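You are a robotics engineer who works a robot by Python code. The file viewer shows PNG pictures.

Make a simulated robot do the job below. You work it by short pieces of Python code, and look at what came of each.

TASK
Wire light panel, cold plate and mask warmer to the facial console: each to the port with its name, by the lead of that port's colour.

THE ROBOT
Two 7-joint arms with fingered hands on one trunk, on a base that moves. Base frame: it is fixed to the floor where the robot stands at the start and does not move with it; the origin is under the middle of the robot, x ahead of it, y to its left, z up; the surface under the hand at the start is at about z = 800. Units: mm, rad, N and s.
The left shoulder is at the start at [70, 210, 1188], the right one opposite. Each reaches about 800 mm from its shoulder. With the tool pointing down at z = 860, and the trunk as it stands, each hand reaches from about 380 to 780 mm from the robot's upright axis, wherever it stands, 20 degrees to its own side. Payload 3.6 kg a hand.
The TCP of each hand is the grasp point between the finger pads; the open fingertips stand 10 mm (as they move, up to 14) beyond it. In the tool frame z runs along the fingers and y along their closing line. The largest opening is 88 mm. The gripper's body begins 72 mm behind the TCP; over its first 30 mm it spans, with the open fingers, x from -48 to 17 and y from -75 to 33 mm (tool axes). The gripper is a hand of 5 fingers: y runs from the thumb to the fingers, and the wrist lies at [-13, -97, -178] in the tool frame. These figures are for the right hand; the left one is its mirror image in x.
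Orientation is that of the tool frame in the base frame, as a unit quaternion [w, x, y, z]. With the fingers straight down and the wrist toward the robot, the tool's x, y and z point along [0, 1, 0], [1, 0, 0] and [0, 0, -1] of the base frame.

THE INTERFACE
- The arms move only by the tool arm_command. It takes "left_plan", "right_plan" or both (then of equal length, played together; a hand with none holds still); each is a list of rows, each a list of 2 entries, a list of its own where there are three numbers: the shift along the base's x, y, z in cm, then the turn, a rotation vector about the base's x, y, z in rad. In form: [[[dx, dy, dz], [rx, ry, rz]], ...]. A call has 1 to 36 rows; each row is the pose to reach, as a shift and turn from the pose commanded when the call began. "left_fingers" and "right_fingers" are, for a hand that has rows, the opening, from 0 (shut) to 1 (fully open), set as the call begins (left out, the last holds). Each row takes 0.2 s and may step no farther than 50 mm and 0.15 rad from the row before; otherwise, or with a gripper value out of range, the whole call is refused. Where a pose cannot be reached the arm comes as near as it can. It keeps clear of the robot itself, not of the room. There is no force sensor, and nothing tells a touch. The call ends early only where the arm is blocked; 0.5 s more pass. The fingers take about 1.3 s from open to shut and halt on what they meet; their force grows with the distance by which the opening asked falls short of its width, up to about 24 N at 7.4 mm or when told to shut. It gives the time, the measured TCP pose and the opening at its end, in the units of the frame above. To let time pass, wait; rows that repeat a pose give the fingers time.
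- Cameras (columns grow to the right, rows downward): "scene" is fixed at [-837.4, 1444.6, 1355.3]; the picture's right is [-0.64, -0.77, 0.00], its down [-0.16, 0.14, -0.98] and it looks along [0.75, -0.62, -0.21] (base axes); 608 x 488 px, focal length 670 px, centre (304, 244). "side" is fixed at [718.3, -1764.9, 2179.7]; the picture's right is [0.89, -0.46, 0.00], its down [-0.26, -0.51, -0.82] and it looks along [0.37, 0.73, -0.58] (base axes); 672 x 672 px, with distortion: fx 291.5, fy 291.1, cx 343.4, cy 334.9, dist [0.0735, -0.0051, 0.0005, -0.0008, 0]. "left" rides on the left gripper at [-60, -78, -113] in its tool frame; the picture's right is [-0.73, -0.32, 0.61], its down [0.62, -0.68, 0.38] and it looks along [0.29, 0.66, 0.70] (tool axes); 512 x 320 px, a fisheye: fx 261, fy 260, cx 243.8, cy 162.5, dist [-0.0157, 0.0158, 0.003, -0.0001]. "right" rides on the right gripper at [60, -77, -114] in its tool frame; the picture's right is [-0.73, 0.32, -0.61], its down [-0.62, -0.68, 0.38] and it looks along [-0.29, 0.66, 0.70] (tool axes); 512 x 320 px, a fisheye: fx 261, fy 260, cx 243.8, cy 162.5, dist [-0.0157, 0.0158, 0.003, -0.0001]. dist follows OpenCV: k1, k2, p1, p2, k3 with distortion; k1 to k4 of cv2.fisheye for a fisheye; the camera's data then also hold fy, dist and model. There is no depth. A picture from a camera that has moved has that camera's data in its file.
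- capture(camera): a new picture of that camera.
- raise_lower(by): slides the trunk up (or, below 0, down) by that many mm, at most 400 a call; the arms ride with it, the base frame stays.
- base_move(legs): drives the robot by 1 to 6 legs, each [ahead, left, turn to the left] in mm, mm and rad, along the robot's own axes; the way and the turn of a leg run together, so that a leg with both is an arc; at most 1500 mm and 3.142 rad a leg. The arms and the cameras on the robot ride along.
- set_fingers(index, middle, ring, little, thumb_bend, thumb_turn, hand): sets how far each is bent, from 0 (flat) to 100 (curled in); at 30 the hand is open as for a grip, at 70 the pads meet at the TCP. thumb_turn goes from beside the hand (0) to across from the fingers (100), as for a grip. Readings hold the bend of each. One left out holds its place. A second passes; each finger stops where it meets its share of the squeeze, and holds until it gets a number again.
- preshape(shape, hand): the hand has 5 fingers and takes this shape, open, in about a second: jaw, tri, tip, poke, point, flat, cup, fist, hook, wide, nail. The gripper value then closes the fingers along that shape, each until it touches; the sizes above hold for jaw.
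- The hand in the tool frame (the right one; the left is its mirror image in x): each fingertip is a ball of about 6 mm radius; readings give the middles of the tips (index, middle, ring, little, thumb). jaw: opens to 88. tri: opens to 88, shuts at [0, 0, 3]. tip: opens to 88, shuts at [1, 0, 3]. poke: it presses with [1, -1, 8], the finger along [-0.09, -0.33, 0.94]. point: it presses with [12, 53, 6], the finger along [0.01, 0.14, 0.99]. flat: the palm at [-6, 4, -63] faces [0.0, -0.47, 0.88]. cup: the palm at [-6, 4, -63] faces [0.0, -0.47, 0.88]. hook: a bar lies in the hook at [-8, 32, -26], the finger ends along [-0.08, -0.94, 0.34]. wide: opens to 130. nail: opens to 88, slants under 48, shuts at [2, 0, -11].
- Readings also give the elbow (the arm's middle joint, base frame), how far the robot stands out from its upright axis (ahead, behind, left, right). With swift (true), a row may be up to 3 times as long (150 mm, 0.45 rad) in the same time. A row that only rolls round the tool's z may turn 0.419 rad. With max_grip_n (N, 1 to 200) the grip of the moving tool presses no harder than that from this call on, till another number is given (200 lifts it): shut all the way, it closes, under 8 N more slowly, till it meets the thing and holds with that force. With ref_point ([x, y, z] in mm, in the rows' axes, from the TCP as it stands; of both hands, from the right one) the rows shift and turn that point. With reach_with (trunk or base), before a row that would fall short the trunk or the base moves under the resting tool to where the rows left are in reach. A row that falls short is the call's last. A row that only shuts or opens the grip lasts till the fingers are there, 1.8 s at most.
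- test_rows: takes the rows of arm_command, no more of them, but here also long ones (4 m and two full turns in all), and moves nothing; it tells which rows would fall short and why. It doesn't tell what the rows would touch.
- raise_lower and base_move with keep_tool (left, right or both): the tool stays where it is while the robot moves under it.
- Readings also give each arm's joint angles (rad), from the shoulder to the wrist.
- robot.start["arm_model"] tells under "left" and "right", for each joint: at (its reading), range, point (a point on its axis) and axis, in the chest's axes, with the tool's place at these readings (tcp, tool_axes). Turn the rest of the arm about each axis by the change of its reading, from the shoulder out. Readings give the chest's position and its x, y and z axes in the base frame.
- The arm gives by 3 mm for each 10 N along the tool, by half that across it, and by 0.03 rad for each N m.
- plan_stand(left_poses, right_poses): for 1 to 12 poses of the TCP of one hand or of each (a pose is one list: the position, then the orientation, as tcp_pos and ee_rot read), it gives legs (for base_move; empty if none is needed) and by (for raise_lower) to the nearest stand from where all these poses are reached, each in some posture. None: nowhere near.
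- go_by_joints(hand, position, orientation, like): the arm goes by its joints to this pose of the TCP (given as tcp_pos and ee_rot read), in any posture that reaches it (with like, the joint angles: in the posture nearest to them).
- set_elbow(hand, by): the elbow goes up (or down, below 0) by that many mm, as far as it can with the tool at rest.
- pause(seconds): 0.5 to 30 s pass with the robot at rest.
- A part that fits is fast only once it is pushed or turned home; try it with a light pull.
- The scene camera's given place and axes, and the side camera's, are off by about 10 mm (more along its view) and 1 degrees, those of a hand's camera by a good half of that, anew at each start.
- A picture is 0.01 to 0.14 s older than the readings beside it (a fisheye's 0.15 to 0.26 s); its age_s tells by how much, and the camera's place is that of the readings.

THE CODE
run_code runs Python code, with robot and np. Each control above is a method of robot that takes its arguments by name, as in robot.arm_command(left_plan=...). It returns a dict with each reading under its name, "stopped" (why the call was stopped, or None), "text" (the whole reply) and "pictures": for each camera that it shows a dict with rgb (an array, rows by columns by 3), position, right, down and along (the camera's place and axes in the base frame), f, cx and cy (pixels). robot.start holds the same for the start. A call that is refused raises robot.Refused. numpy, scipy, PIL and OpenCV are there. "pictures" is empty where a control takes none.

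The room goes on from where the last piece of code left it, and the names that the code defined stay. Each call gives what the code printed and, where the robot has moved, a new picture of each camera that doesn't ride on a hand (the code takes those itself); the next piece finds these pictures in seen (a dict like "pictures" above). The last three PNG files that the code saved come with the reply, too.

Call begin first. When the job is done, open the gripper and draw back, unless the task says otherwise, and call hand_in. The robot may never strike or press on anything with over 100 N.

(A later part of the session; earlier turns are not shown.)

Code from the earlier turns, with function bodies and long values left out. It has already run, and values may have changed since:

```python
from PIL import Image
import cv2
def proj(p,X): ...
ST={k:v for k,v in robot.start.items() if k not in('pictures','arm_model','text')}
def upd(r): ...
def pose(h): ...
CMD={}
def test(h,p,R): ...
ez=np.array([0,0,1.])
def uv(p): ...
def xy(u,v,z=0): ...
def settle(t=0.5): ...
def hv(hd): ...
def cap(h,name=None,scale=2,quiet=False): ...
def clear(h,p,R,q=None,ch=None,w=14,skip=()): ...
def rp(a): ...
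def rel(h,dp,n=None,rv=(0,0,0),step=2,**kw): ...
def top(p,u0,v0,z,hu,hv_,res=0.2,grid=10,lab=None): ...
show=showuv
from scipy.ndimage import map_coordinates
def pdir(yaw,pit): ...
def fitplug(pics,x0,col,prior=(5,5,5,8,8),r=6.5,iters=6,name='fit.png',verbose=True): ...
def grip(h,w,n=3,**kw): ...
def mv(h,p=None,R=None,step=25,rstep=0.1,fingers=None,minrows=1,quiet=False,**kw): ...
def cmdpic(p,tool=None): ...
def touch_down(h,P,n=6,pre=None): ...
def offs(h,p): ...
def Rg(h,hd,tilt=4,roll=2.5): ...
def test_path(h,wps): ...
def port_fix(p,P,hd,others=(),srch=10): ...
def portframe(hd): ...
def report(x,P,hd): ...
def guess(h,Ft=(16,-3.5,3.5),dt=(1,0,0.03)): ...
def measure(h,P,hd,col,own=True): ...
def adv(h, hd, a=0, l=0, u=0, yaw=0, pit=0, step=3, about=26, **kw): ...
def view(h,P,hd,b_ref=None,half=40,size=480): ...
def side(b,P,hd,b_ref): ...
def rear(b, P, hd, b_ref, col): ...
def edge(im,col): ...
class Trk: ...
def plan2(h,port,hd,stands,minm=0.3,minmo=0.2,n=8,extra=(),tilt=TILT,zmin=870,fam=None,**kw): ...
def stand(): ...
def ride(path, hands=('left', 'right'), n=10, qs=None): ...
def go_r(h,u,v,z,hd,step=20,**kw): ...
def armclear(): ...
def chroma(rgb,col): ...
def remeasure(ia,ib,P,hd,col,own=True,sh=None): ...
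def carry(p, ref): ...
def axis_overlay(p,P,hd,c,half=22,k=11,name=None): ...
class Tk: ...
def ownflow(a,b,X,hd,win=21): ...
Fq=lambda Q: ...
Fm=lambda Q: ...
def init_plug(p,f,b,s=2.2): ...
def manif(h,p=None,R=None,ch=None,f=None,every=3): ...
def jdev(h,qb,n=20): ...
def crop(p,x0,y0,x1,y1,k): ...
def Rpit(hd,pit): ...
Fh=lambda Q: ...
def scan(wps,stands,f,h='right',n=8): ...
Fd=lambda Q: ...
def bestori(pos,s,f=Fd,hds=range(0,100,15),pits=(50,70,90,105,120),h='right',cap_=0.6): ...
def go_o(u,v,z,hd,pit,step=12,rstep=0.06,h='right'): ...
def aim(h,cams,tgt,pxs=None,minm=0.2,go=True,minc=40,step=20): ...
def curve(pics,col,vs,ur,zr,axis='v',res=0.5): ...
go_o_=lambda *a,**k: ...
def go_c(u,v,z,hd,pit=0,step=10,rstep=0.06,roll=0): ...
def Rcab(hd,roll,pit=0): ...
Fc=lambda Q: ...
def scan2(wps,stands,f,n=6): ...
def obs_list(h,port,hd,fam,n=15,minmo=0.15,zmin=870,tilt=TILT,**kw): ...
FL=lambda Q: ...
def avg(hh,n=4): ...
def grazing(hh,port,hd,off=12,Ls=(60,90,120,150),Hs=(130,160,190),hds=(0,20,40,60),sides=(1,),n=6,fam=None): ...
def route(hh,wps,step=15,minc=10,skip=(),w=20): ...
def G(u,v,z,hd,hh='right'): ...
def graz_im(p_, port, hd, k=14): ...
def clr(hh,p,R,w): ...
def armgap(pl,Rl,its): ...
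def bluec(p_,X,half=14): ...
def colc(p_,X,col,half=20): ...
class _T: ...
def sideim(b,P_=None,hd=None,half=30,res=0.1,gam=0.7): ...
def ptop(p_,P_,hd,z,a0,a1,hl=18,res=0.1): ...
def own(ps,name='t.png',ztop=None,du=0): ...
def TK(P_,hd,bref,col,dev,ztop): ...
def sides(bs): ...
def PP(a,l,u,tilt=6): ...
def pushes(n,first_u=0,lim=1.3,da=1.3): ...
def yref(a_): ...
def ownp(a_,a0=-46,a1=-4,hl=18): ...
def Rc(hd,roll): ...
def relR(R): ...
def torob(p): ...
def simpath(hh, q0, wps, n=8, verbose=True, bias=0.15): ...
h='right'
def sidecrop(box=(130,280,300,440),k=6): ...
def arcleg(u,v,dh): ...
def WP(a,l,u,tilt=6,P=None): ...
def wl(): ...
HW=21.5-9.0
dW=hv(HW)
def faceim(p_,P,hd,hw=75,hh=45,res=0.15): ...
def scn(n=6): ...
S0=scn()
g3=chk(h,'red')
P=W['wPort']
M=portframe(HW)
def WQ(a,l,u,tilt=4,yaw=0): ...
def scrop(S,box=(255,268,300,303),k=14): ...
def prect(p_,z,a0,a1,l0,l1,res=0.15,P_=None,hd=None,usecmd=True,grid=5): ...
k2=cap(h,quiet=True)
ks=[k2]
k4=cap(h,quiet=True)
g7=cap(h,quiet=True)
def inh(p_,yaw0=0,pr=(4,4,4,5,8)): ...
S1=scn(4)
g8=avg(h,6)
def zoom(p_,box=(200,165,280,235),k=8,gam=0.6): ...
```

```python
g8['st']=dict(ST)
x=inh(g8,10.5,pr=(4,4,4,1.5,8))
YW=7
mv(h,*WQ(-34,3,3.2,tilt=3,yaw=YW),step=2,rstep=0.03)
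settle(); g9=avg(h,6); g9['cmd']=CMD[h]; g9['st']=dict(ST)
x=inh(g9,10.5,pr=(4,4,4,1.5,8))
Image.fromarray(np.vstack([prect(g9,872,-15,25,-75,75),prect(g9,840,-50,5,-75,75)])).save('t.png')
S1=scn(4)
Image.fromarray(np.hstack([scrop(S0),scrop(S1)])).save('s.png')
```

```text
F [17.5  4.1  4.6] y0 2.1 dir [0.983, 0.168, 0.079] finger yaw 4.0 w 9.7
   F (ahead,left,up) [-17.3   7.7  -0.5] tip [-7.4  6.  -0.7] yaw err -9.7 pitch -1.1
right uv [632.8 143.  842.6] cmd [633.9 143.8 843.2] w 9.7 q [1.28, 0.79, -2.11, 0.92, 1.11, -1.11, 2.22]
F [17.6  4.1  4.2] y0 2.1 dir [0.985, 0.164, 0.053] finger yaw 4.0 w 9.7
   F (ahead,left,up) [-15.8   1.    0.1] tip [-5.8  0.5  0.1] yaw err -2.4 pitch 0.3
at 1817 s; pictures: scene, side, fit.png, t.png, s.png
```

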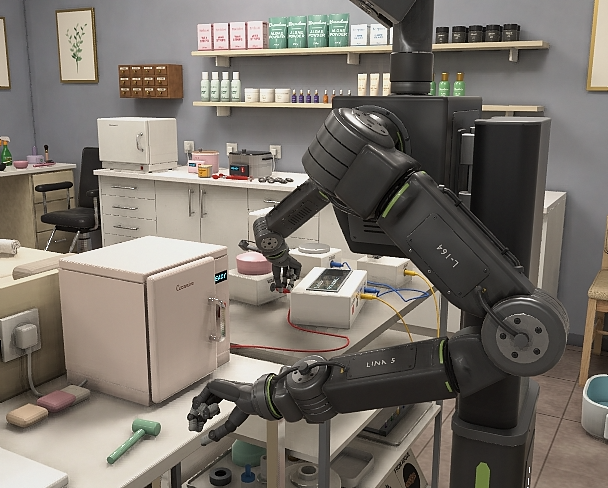

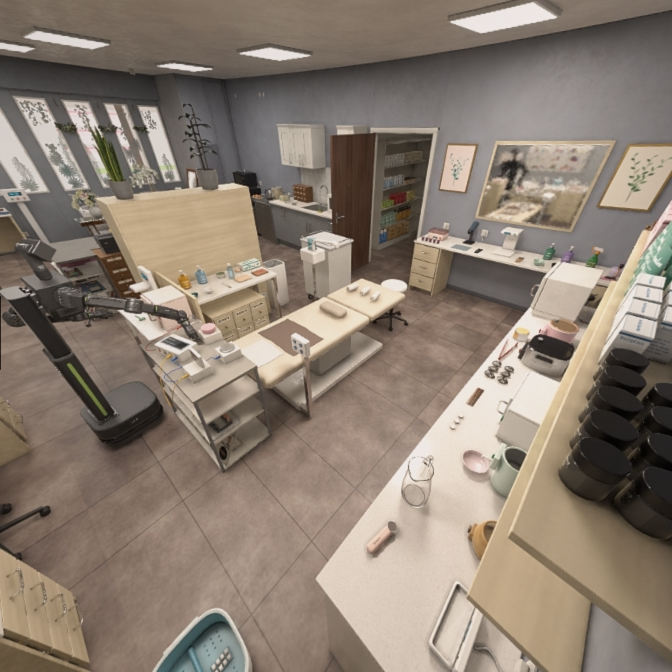

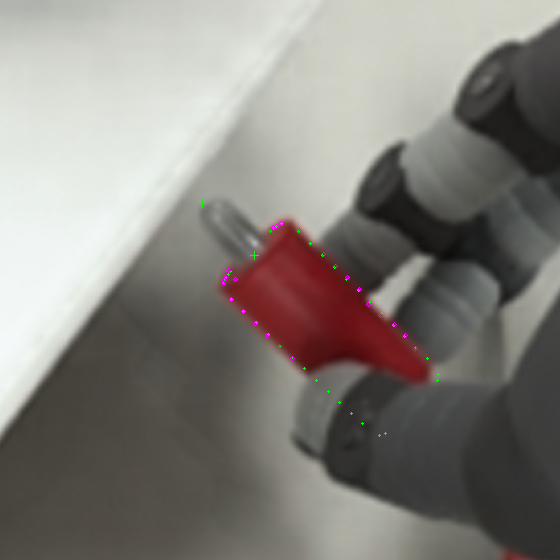

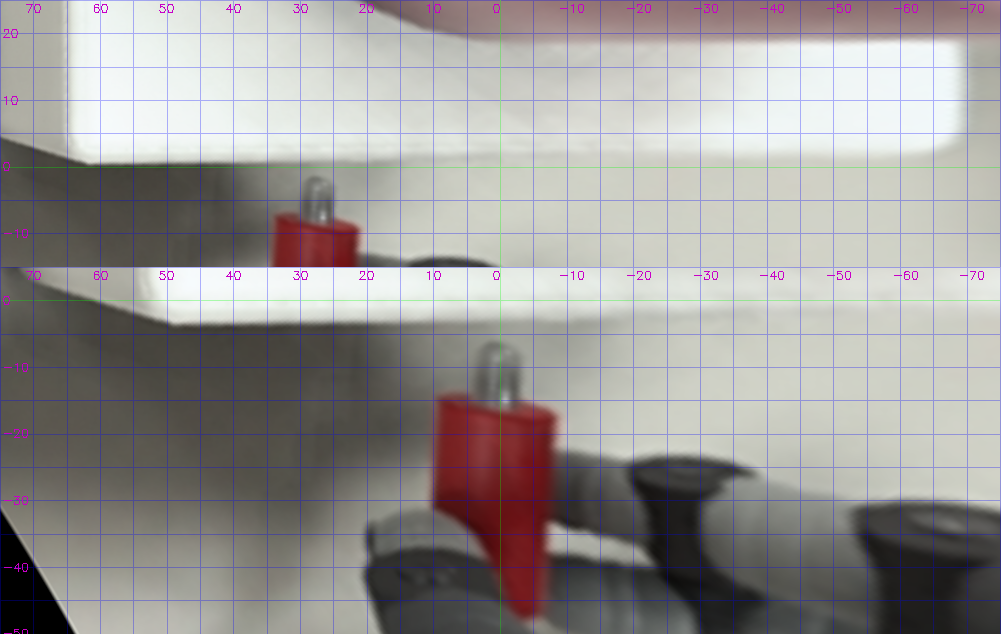

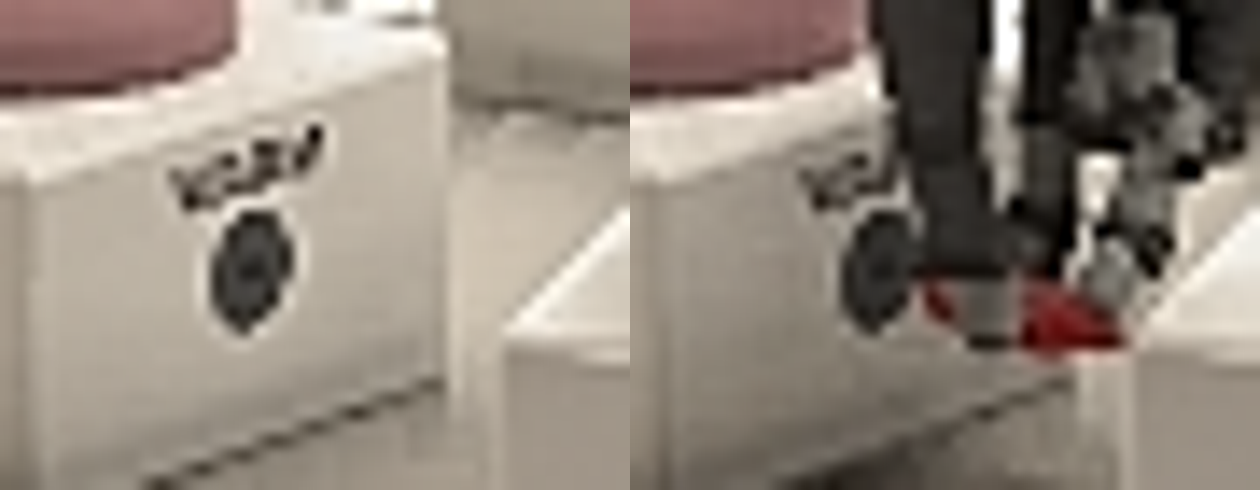

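```python
g=S0['rgb'].mean(2); ys,xs=np.mgrid[283:293,268:279]; sub=g[283:293,268:279]; w_=np.clip(150-sub,0,70); pc=np.array([(w_*xs).sum(),(w_*ys).sum()])/w_.sum(); print(pc)
def pinproj(S,X):
    d=np.atleast_2d(X)-S['position']; return np.stack([S['cx']+S['f']*(d@S['right'])/(d@S['along']),S['cy']+S['f']*(d@S['down'])/(d@S['along'])],1)
print(pinproj(S0,P))
soff=pc-pinproj(S0,P)[0]
def sov(S,Fa,box=(262,275,298,300),k=24,P_=None,hd=None,off=None):
    P_=P if P_ is None else P_; hd=HW if hd is None else hd; off=soff if off is None else off
    im=scrop(S,box,k).copy(); im=(255*(im/255.)**0.7).astype(np.uint8); M_=portframe(hd)
    th=np.linspace(0,2*np.pi,40)
    for a_,r_,c in ((0,11.5,(0,255,255)),(Fa,6.5,(0,255,0)),(Fa-30,6.5,(0,255,0)),(Fa-40,2.5,(0,255,0))):
        X=P_+(M_.T@np.stack([np.full(40,a_),r_*np.cos(th),r_*np.sin(th)])).T
        q=(pinproj(S,X)+off-np.array(box[:2])+0.5)*k
        for u_,v_ in q: cv2.circle(im,(int(u_),int(v_)),1,c,-1)
    return im
mv(h,*WQ(-32,1,3.2,tilt=3,yaw=YW),step=1)
settle(); g9=avg(h,4); g9['cmd']=CMD[h]; g9['st']=dict(ST)
S1=scn(6)
Image.fromarray(sov(S1,-15.3)).save('s.png')
Image.fromarray(np.vstack([prect(g9,872,-15,25,-75,75),prect(g9,840,-50,5,-75,75)])).save('t.png')
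```

```text
[272.4 286.7]
[[279.5 290.6]]
right uv [634.6 141.8 842.3] cmd [635.6 141.5 843.2] w 9.7 q [1.28, 0.78, -2.1, 0.89, 1.12, -1.1, 2.2]
at 1819 s; pictures: scene, side, s.png, t.png
```

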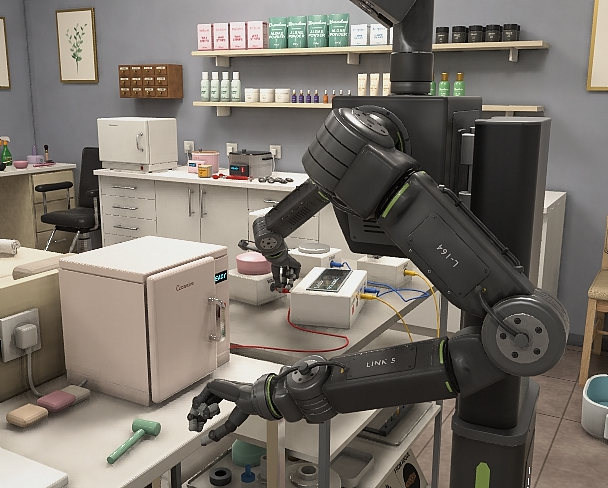

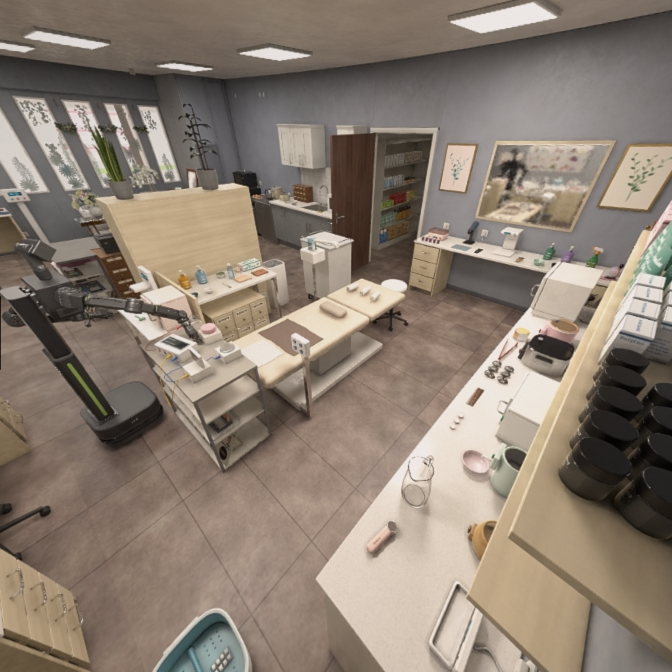

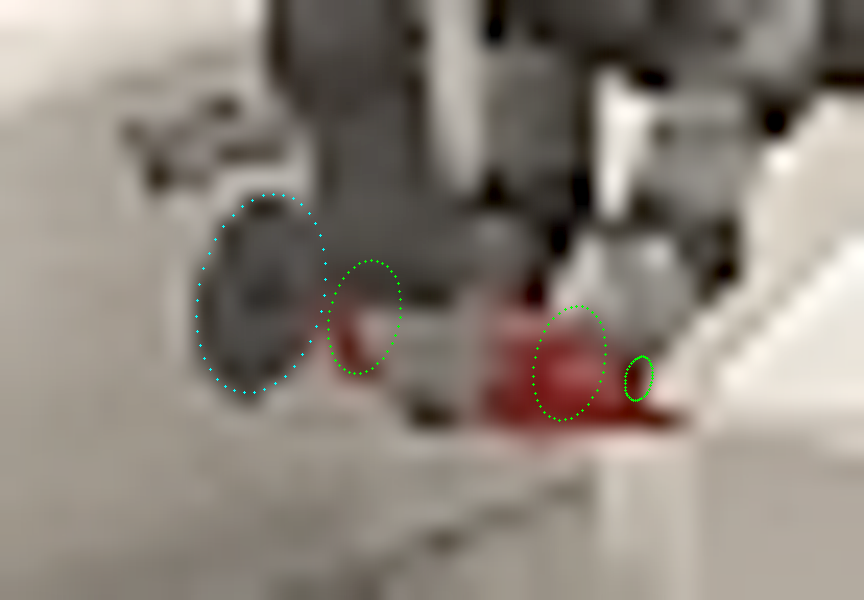

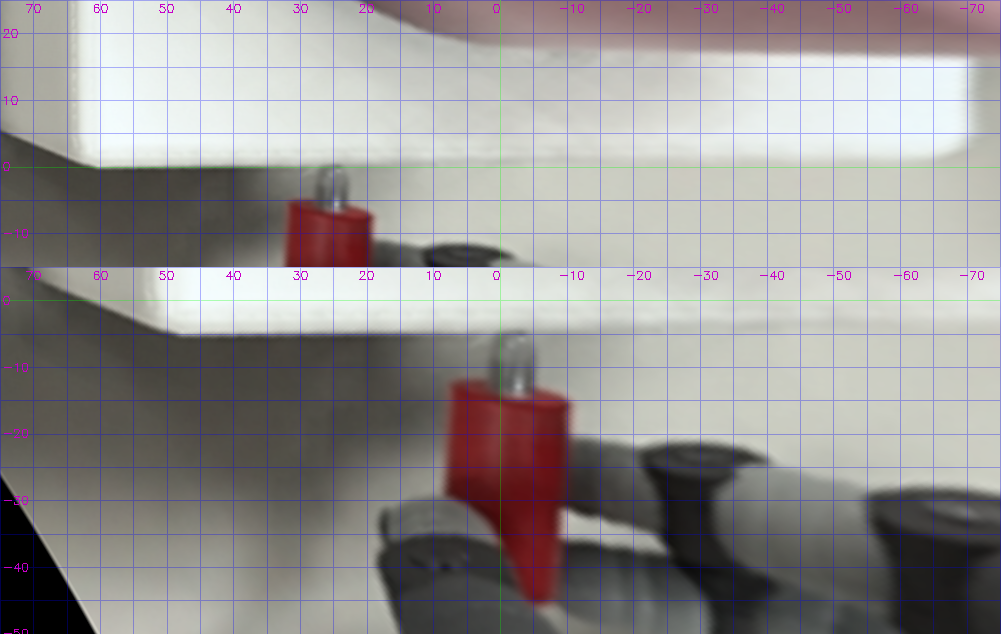

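```python
def prof(q_,A_,B_,n=200,ch=None):
    X=np.linspace(A_,B_,n); q=proj(q_,X); im=q_['rgb'].astype(np.float32).mean(2) if ch is None else ch
    return map_coordinates(im,[q[:,1],q[:,0]],order=3,mode='nearest')
def PX(a,l,z): return P+M.T@np.array([a,l,z-840.])
def edge1(q_,f,t0,t1,offs_,sign=1,ch=None):
    ts=np.linspace(t0,t1,200); pr=np.mean([prof(q_,f(t0,o),f(t1,o),ch=ch) for o in offs_],0)
    g=np.convolve(np.gradient(pr),np.ones(7)/7,'same')*sign; g[:5]=0; g[-5:]=0; return ts[np.argmax(g)]
HIST=[]
def wlook(n=3,zt=872):
    settle(); p_=avg(h,n); p_['cmd']=CMD[h]; p_['st']=dict(ST); q_=cmdpic(p_,p_['cmd']); c=M@(CMD[h][0]-P)
    fa=edge1(q_,lambda t,o:PX(t,o,zt),-8,12,(44,48,52,56))
    le=edge1(q_,lambda t,o:PX(o,t,zt),58,69,(6,9,12,15),-1)
    re=edge1(q_,lambda t,o:PX(fa+o,t,zt),-78,-62,(5,6.5,8))
    ch=chroma(p_['rgb'],'red')
    ra=edge1(q_,lambda t,o:PX(t,c[1]+o,843),c[0]-22,c[0]-4,(-5,-6),1,ch)
    print('cmd',c.round(1),'read',(M@(pose(h)[0]-P)).round(1),'face %.1f L %.1f R %.1f'%(fa,le,re),'rear %.1f'%ra,'rear-face %.1f'%(fa-ra),'TCP-face %.1f'%(fa-c[0]),'w',ST[h+'_width'],ST[h+'_bend'])
    HIST.append(p_); return p_
def wsheet(n=4):
    ims=[np.vstack([prect(p_,872,-8,12,40,80,res=0.125),prect(p_,840,-52,-2,-20,20,res=0.125)]) for p_ in HIST[-n:]]
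    Image.fromarray(np.hstack(ims)).save('t.png')
wlook()
def wmv(a,l,u,tilt=3,yaw=None,**kw):
    mv(h,*WQ(a,l,u,tilt=tilt,yaw=YW if yaw is None else yaw),step=1.2,quiet=True,**kw); return wlook()
wmv(-30.5,0,4.2); wmv(-29,0,4.2)
wsheet(3)
S1=scn(6); Image.fromarray(sov(S1,-12.3)).save('s.png')
```

```text
cmd [-32.    1.    3.2] read [-32.9   0.9   2.4] face -0.1 L 63.3 R -70.6 rear -43.5 rear-face 43.4 TCP-face 31.9 w 9.4 [61.0, 64.0, 100.0, 100.0, 64.0, 100.0]
cmd [-30.5  -0.    4.2] read [-30.3   2.2   3.5] face 0.0 L 63.1 R -70.4 rear -42.6 rear-face 42.7 TCP-face 30.5 w 9.4 [61.0, 64.0, 100.0, 100.0, 64.0, 100.0]
cmd [-29.   -0.    4.2] read [-29.9   0.5   2.8] face 0.0 L 63.4 R -70.9 rear -40.9 rear-face 40.9 TCP-face 29.0 w 9.4 [61.0, 64.0, 100.0, 100.0, 64.0, 100.0]
at 1823 s; pictures: scene, side, t.png, s.png
```

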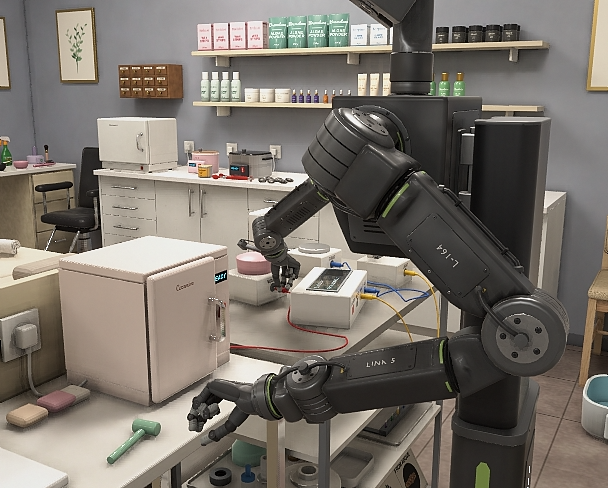

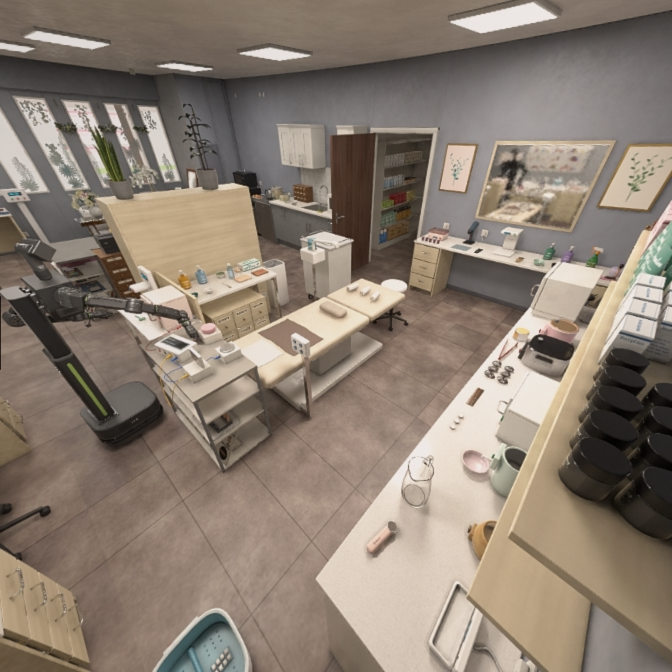

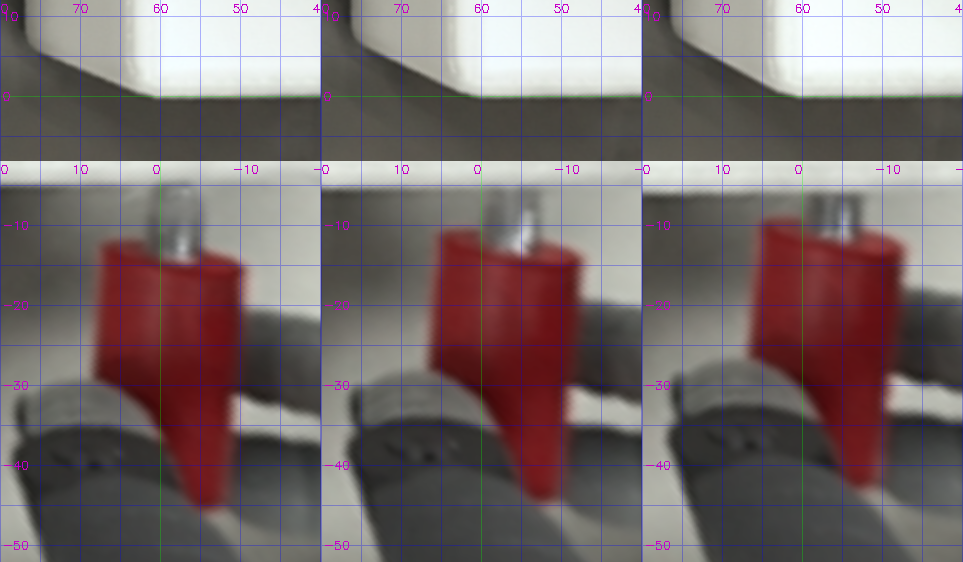

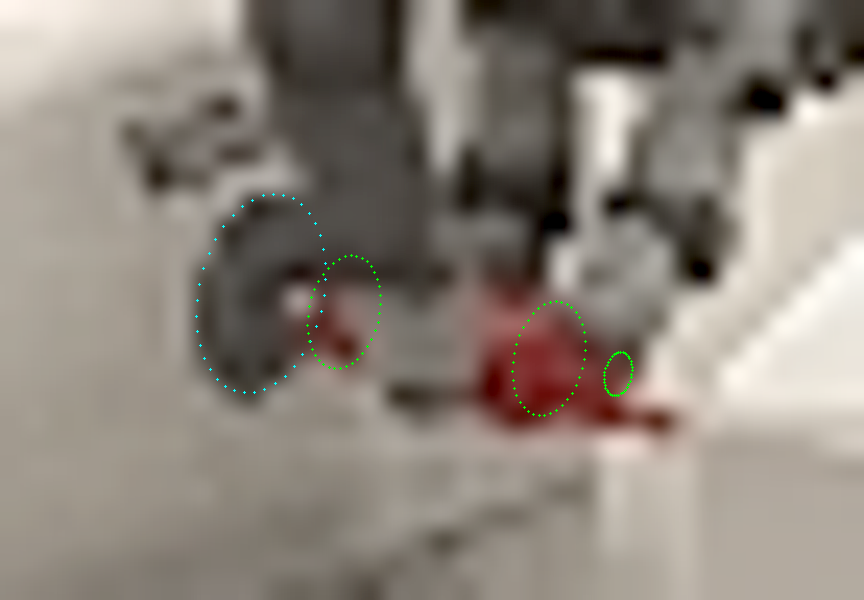

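```python
for a_ in (-27.6,-26.2,-24.8):
    wmv(a_,0.2,4.2)
wsheet(4)
S1=scn(6); Image.fromarray(sov(S1,-7.5)).save('s.png')
```

```text
cmd [-27.6   0.2   4.2] read [-27.7   0.4   4.6] face 0.2 L 63.3 R -70.0 rear -39.5 rear-face 39.7 TCP-face 27.8 w 9.3 [61.0, 64.0, 100.0, 100.0, 64.0, 100.0]
cmd [-26.2   0.2   4.2] read [-27.6   1.7   4.4] face 1.2 L 63.0 R -70.4 rear -38.0 rear-face 39.2 TCP-face 27.4 w 9.3 [61.0, 64.0, 100.0, 100.0, 64.0, 100.0]
cmd [-24.8   0.2   4.2] read [-24.9   0.4   4.5] face 0.7 L 63.4 R -69.1 rear -40.2 rear-face 40.9 TCP-face 25.5 w 0.7 [66.0, 65.0, 100.0, 100.0, 65.0, 100.0]
at 1827 s; pictures: scene, side, t.png, s.png
```

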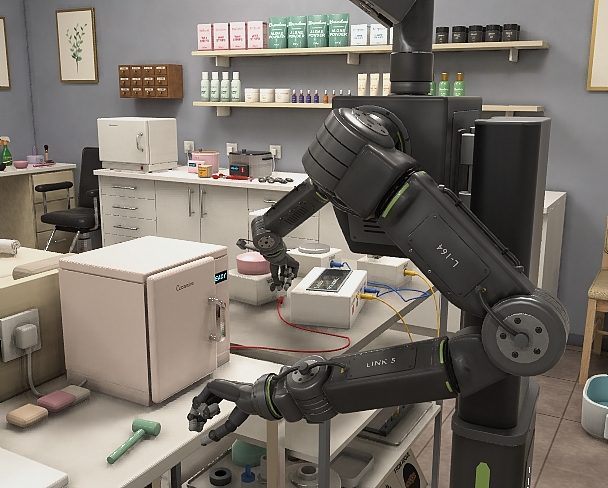

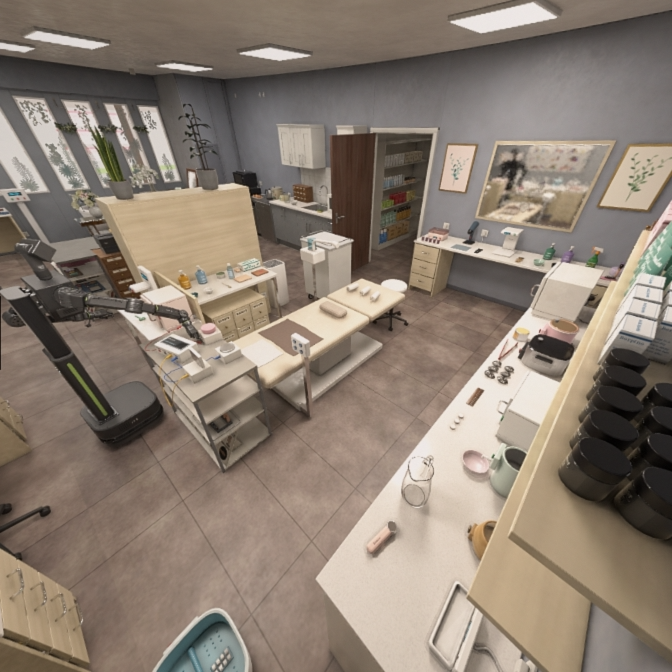

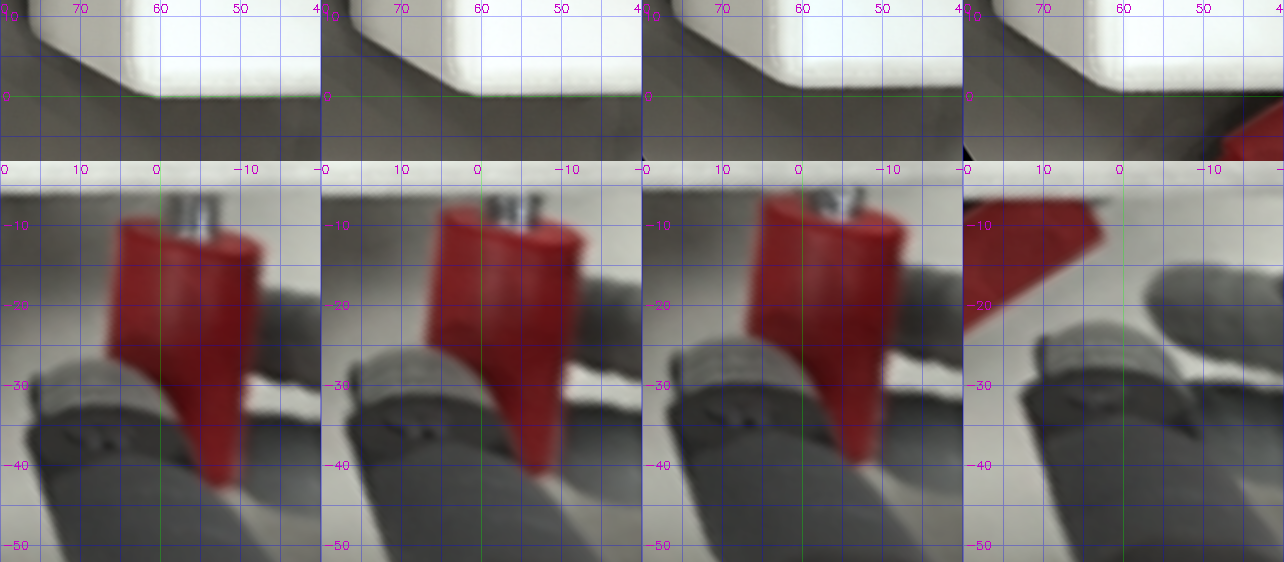

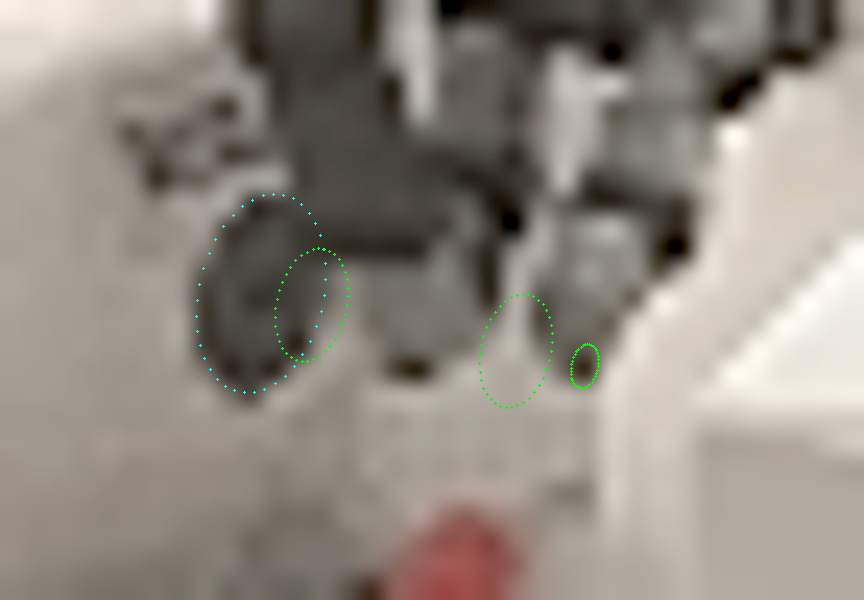

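```python
mv(h,*WQ(-32,0,10,tilt=3,yaw=YW),step=3,quiet=True)
robot.preshape(shape='tri',hand=h) if False else None
grip(h,25,n=4)
mv(h,*WQ(-36,10,60,tilt=4,yaw=YW),step=8,quiet=True)
mv(h,*WQ(-60,40,75,tilt=4,yaw=YW),step=8)
a=cap(h,'r.png')
Image.fromarray(top(a,620,210,806,90,130,res=0.3,grid=10)).save('t.png')
print(ST['right_shape'],ST['right_fingertips'])
```

```text
grip 22.2 [58.0, 58.0, 95.0, 96.0, 60.0, 100.0] [6.8, 18.9, 4.5] [-8.2, 19.2, 3.3] [0.4, -18.2, 3.1]
right uv [614.2 185.4 915.3] cmd [614.  184.4 915. ] w 22.2 q [1.54, 0.95, -2.17, 1.38, 1.05, -1.33, 2.38]
pic 891 right [ 525.   493.9 1021.8]
tri [[6.8, 18.9, 4.5], [-8.2, 19.2, 3.3], [-20.9, -6.3, -47.0], [-30.1, -6.7, -51.7], [0.4, -18.2, 3.1]]
at 1833 s; pictures: scene, side, r.png, t.png
```

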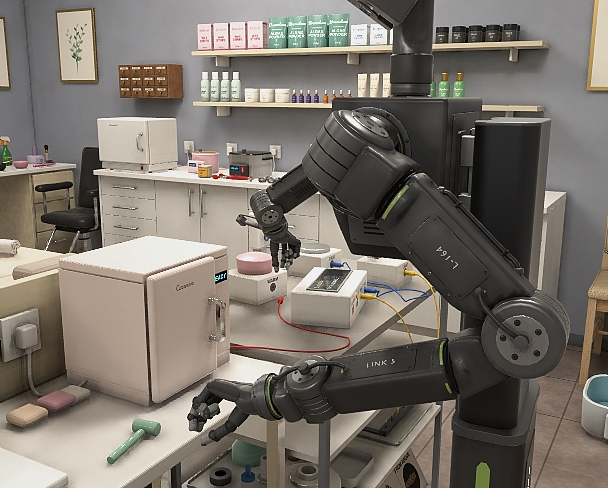

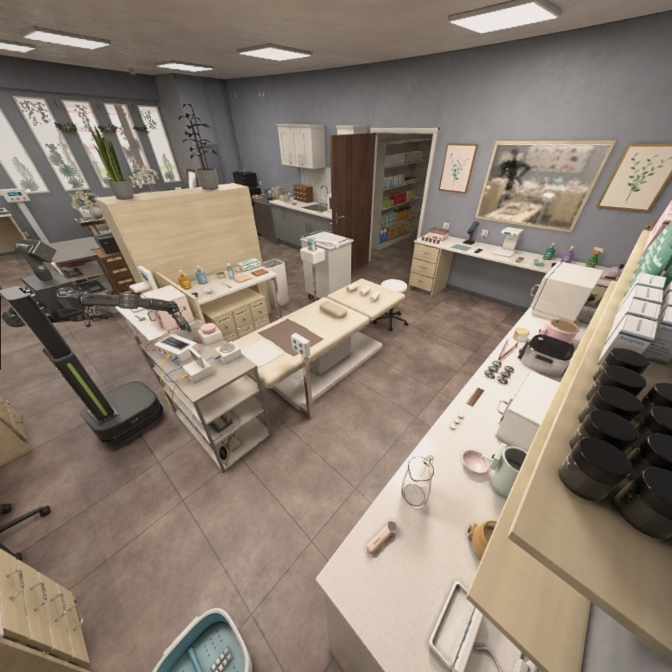

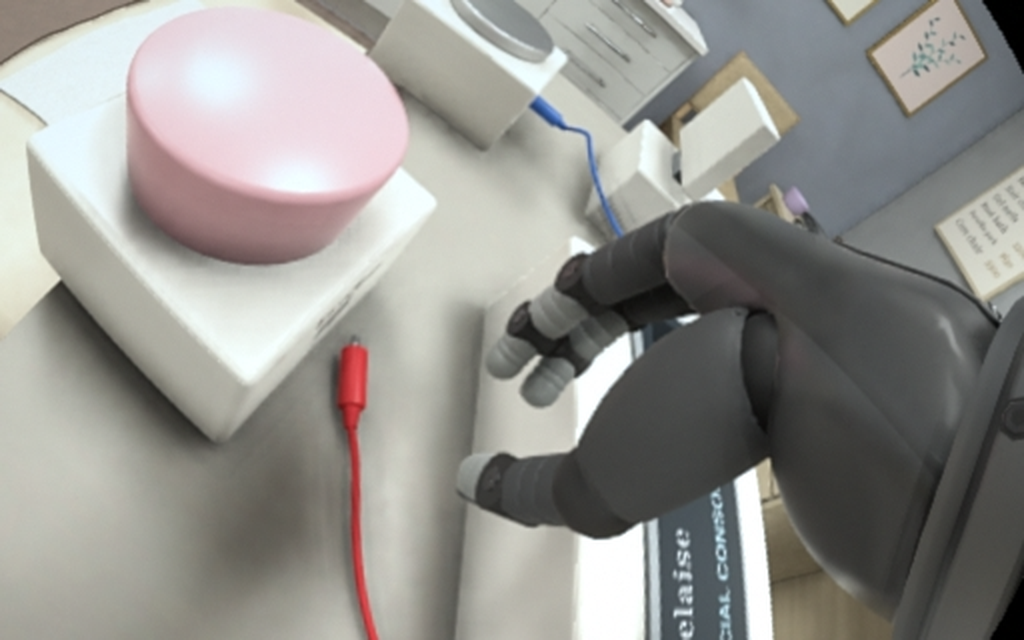

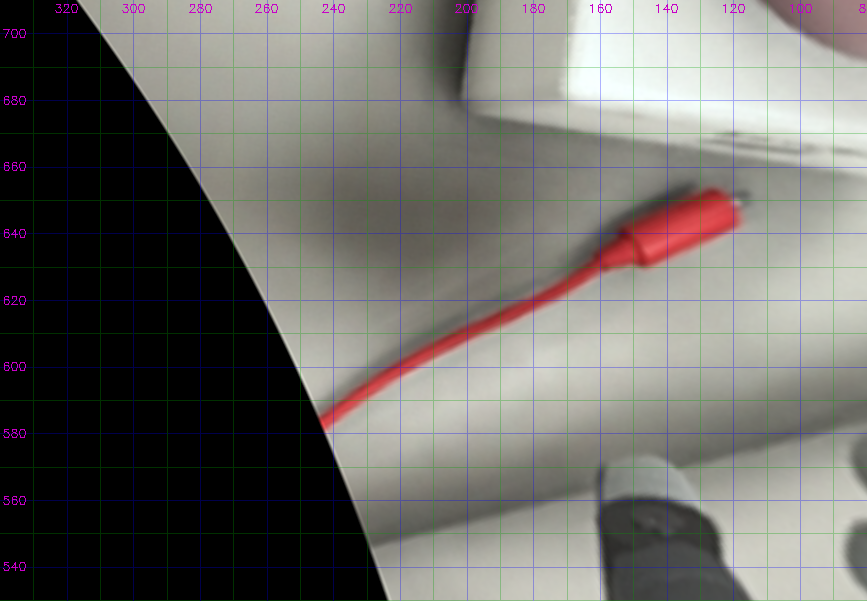

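```python
x0=np.array(list(xy(648,122,806.5))+[-44.5%360,0])
xA=fitplug([a],x0,'red',prior=(8,8,.01,10,.01))
Cp=xA[:3]-hv(xA[3])*15; print(uv(Cp))
def groove(Cp,hd,z,w=18.5):
    R=Rg(h,hd,tilt=0,roll=0); return np.array([Cp[0],Cp[1],z])-R@np.array([-0.5,w,0]),R
for dh_ in (15,20,25,30):
    g=groove(Cp,HW+dh_,819); print(dh_,uv(g[0]),clear(h,*g,w=24,skip=('table',)),test(h,*g)[:40])
```

```text
plug F uv [647.6 124.  806.5] yaw 315.4 pitch -0.0 r 6.48 n [37] rms 0.10
[641.5 137.7 806.5]
15 [640.1 156.2 819. ] [(2.0, 'warm', 4), (18.0, 'pot', 4), (20.0, 'console', 23)] every row is in reach
right fingertips a
20 [638.5 156.  819. ] [(1.0, 'warm', 4), (17.0, 'pot', 4), (20.0, 'console', 23)] every row is in reach
right fingertips a
25 [636.9 155.6 819. ] [(-0.0, 'warm', 4), (16.0, 'pot', 4), (20.0, 'console', 27)] every row is in reach
right fingertips a
30 [635.4 155.2 819. ] [(-1.0, 'warm', 4), (15.0, 'pot', 4), (19.0, 'console', 25)] every row is in reach
right fingertips a
at 1833 s; pictures: scene, side, fit.png
```

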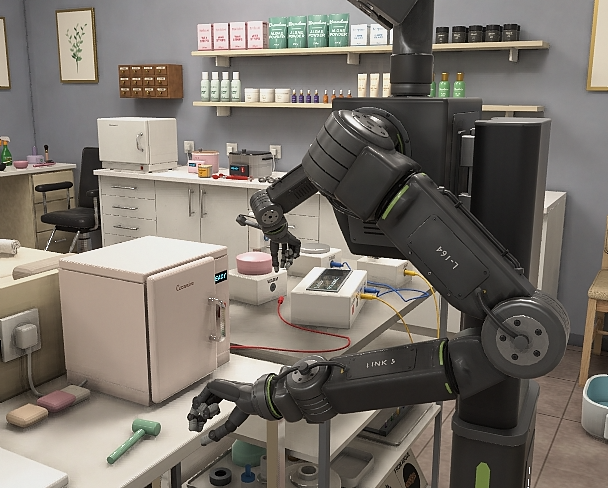

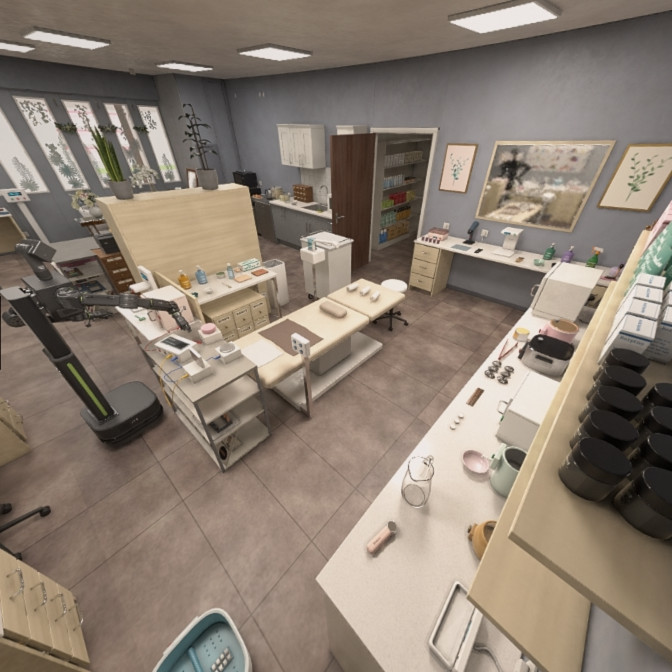

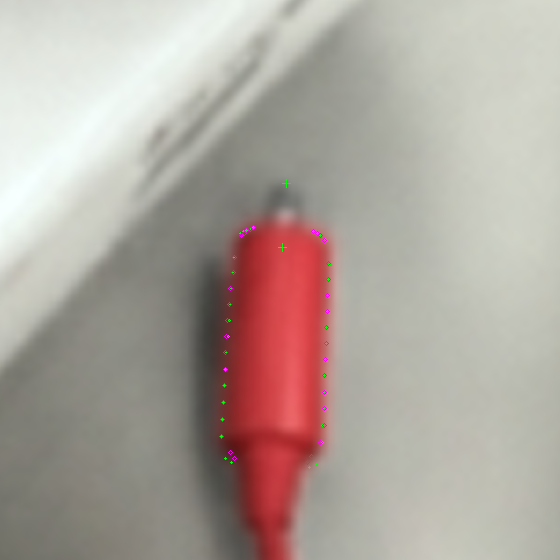

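```python
def groove(Cp,hd,z,w=18.5,tilt=5):
    R=Rg(h,hd,tilt=tilt,roll=0); return np.array([Cp[0],Cp[1],z-3])-R@np.array([-0.5,w,3]),R
Cp=xA[:3]-hv(xA[3])*18
HG=HW+20
print(clear(h,*groove(Cp,HG,819),w=24,skip=('table',)))
mv(h,*groove(Cp-dW*4,HG,880),step=8,quiet=True); mv(h,*groove(Cp-dW*2,HG,840),step=5)
settle(); a=cap(h,quiet=True); xA=fitplug([a],xA,'red',prior=(8,8,.01,10,.01)); o_=offs(h,a); print('off',uv(o_))
Cp=xA[:3]-hv(xA[3])*18+o_
mv(h,*groove(Cp,HG,824),step=3); settle(); a=cap(h,quiet=True)
Image.fromarray(zoom(a,(180,140,320,260),8,0.8)).save('r.png')
```

```text
[(5.0, 'warm', 4), (13.0, 'console', 28), (21.0, 'pot', 4)]
right uv [634.1 160.3 838.9] cmd [635. 159. 840.] w 22.2 q [1.31, 0.89, -2.1, 1.1, 0.97, -0.98, 2.18]
plug F uv [647.  122.3 806.5] yaw 314.5 pitch -0.0 r 6.46 n [29] rms 0.19
off [ 1.2 -1.5  1.5]
right uv [637.4 156.7 824.2] cmd [637.9 155.6 824. ] w 22.2 q [1.26, 0.85, -2.09, 1.02, 0.98, -0.94, 2.16]
at 1839 s; pictures: scene, side, fit.png, r.png
```

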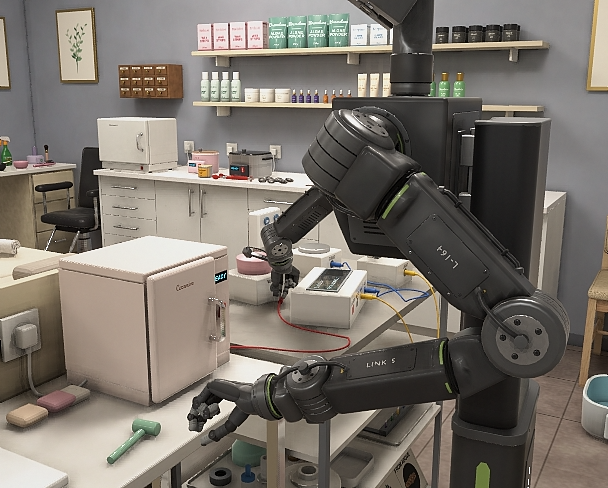

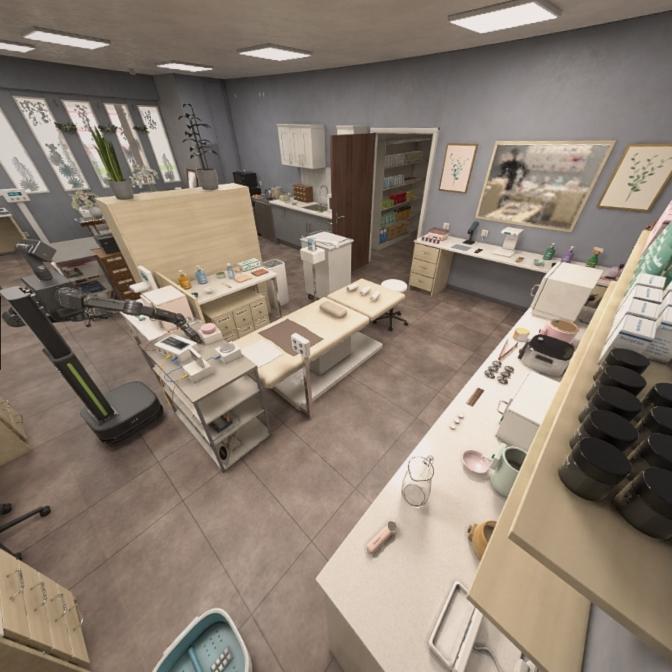

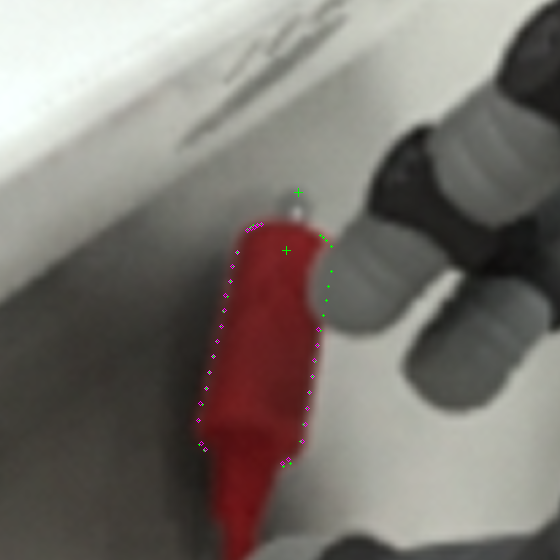

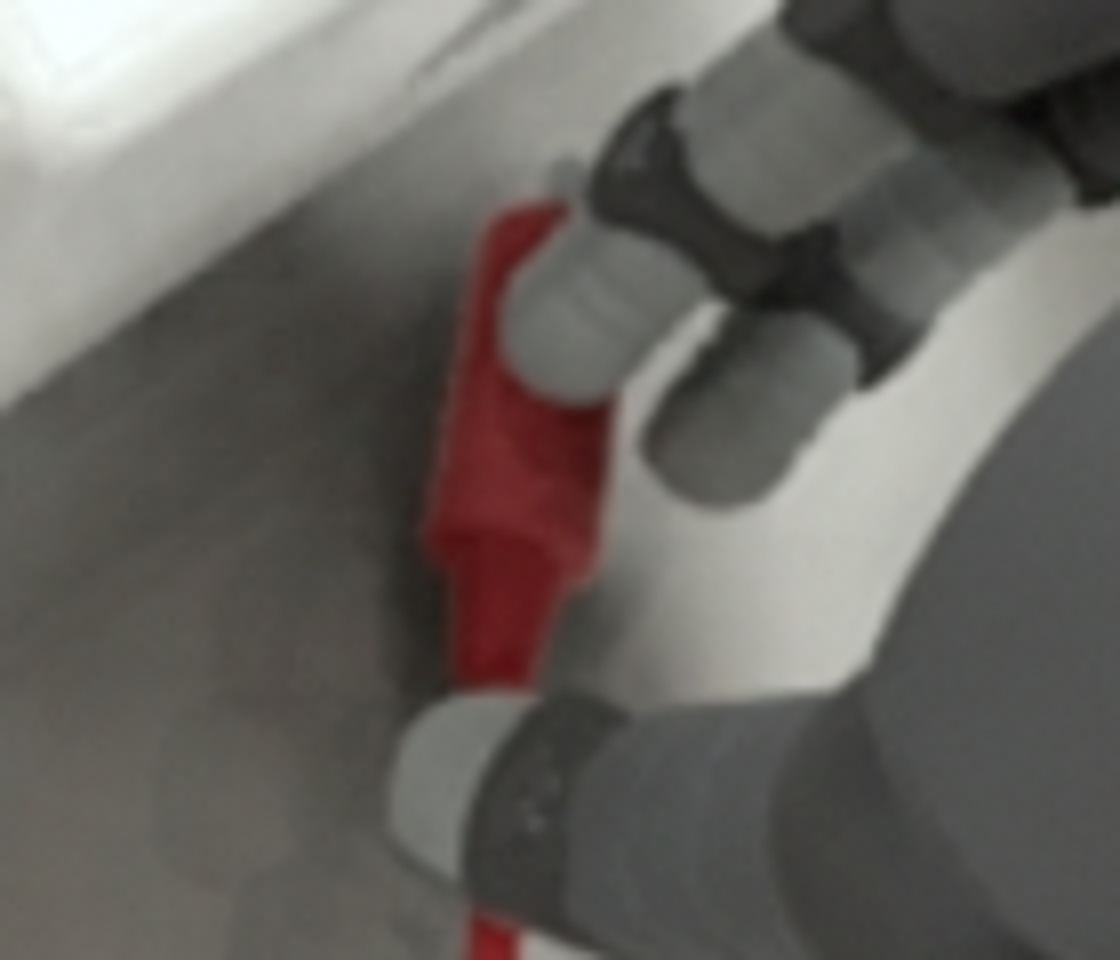

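```python
mv(h,*groove(Cp,HG,821.5),step=1.5,quiet=True); settle()
touch_down(h,P+M.T@np.array([0,62,32.]),n=5)
zt=CMD[h][0][2]; print('z',zt)
a1=cap(h,quiet=True)
rel(h,-0.5*ez,n=1)
rel(h,-hv(xA[3])*25,step=2); settle()
a2=cap(h,quiet=True); show(h)
Image.fromarray(np.hstack([zoom(x,(190,140,310,260),5,0.8) for x in (a1,a2)])).save('r.png')
```

```text
cmd z 820.5 read 822.9 moved 0.97 (3.39, 0.33)
 cmd z 819.5 read 822.9 moved -0.31 (-2.48, -1.32)
z 819.532161965649
right uv [627.3 178.3 819.6] cmd [628.2 178.6 819. ] w 24.4 q [1.26, 0.86, -2.09, 1.11, 0.92, -1.0, 2.25]
at 1847 s; pictures: scene, side, r.png
```

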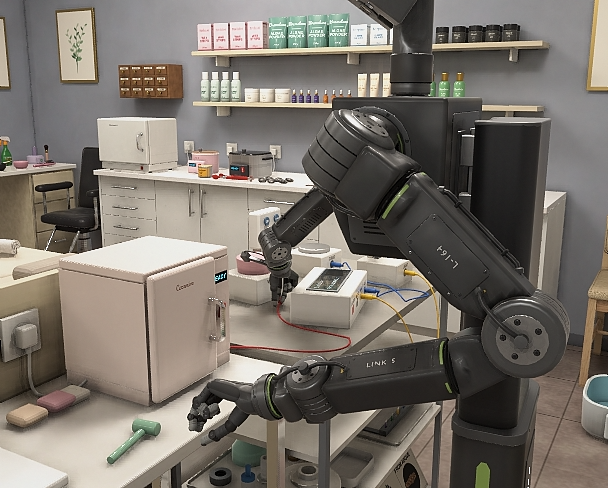

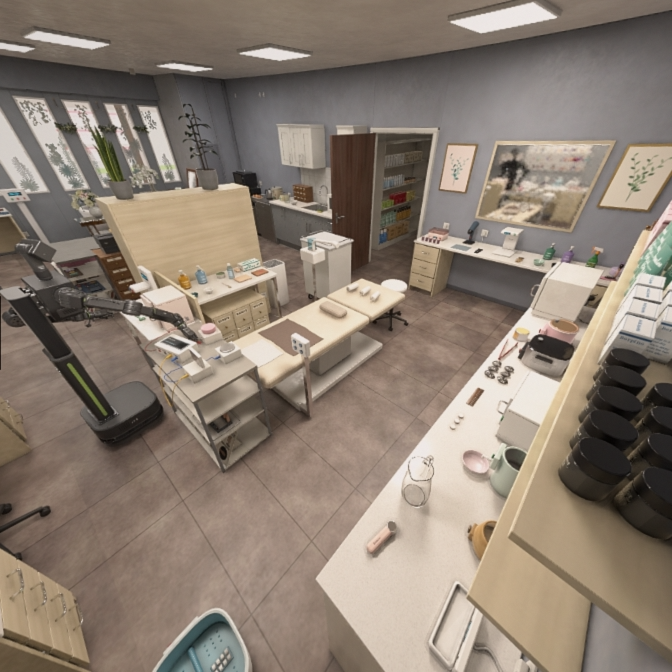

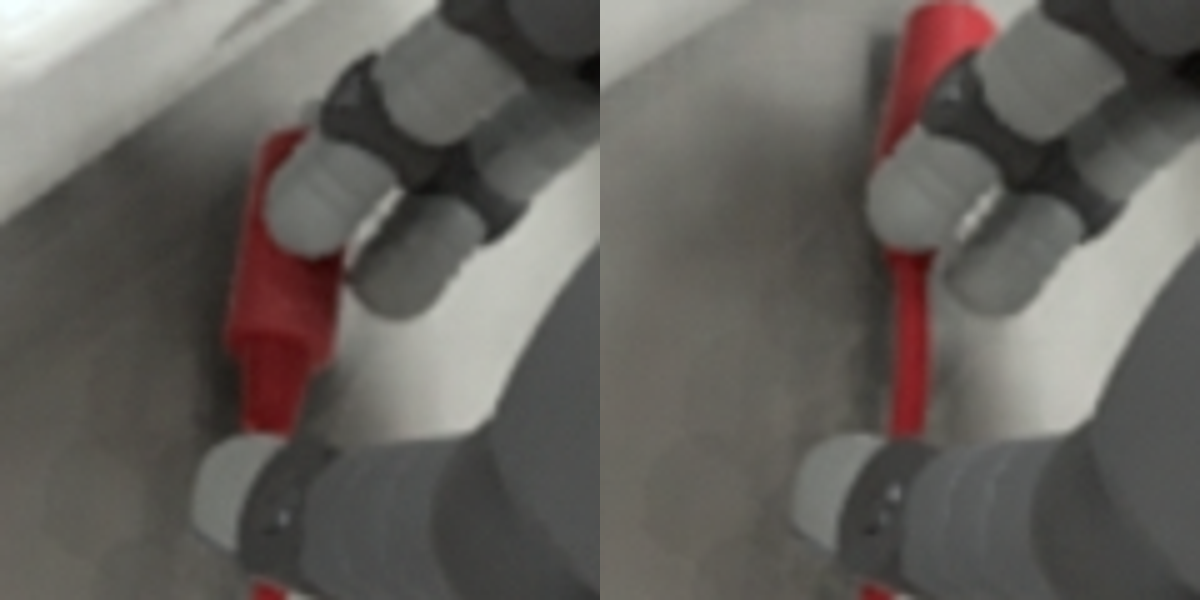

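```python
rel(h,60*ez,step=8)
route(h,[G(600,220,940,45),G(520,300,1000,60)],step=15)
a1=cap(h,'r.png')
print(test_path(h,[G(420,320,1000,70)]))
Image.fromarray(top(a1,600,280,804,200,190,res=0.5,grid=20)).save('t.png')
```

```text
route (29.0, 'console', 23, array([625., 184., 887.])) other 486 every row is in reach
right uv [518.3 298.9 999.9] cmd [ 520.  300. 1000.] w 24.4 q [2.0, 1.25, -2.46, 2.26, 0.7, -1.4, 2.21]
pic 899 right [ 325.9  555.8 1106.5]
right hand would fall short: row 1 (row 1: joint 3, 6 at its end (1 is at the shoulder); short by 70.0 mm and 0.105 rad; the last pose is in reach with the trunk moved by 100.0 mm; with reach_with the robot looks for a place from which the rows are in reach)
at 1853 s; pictures: scene, side, r.png, t.png
```

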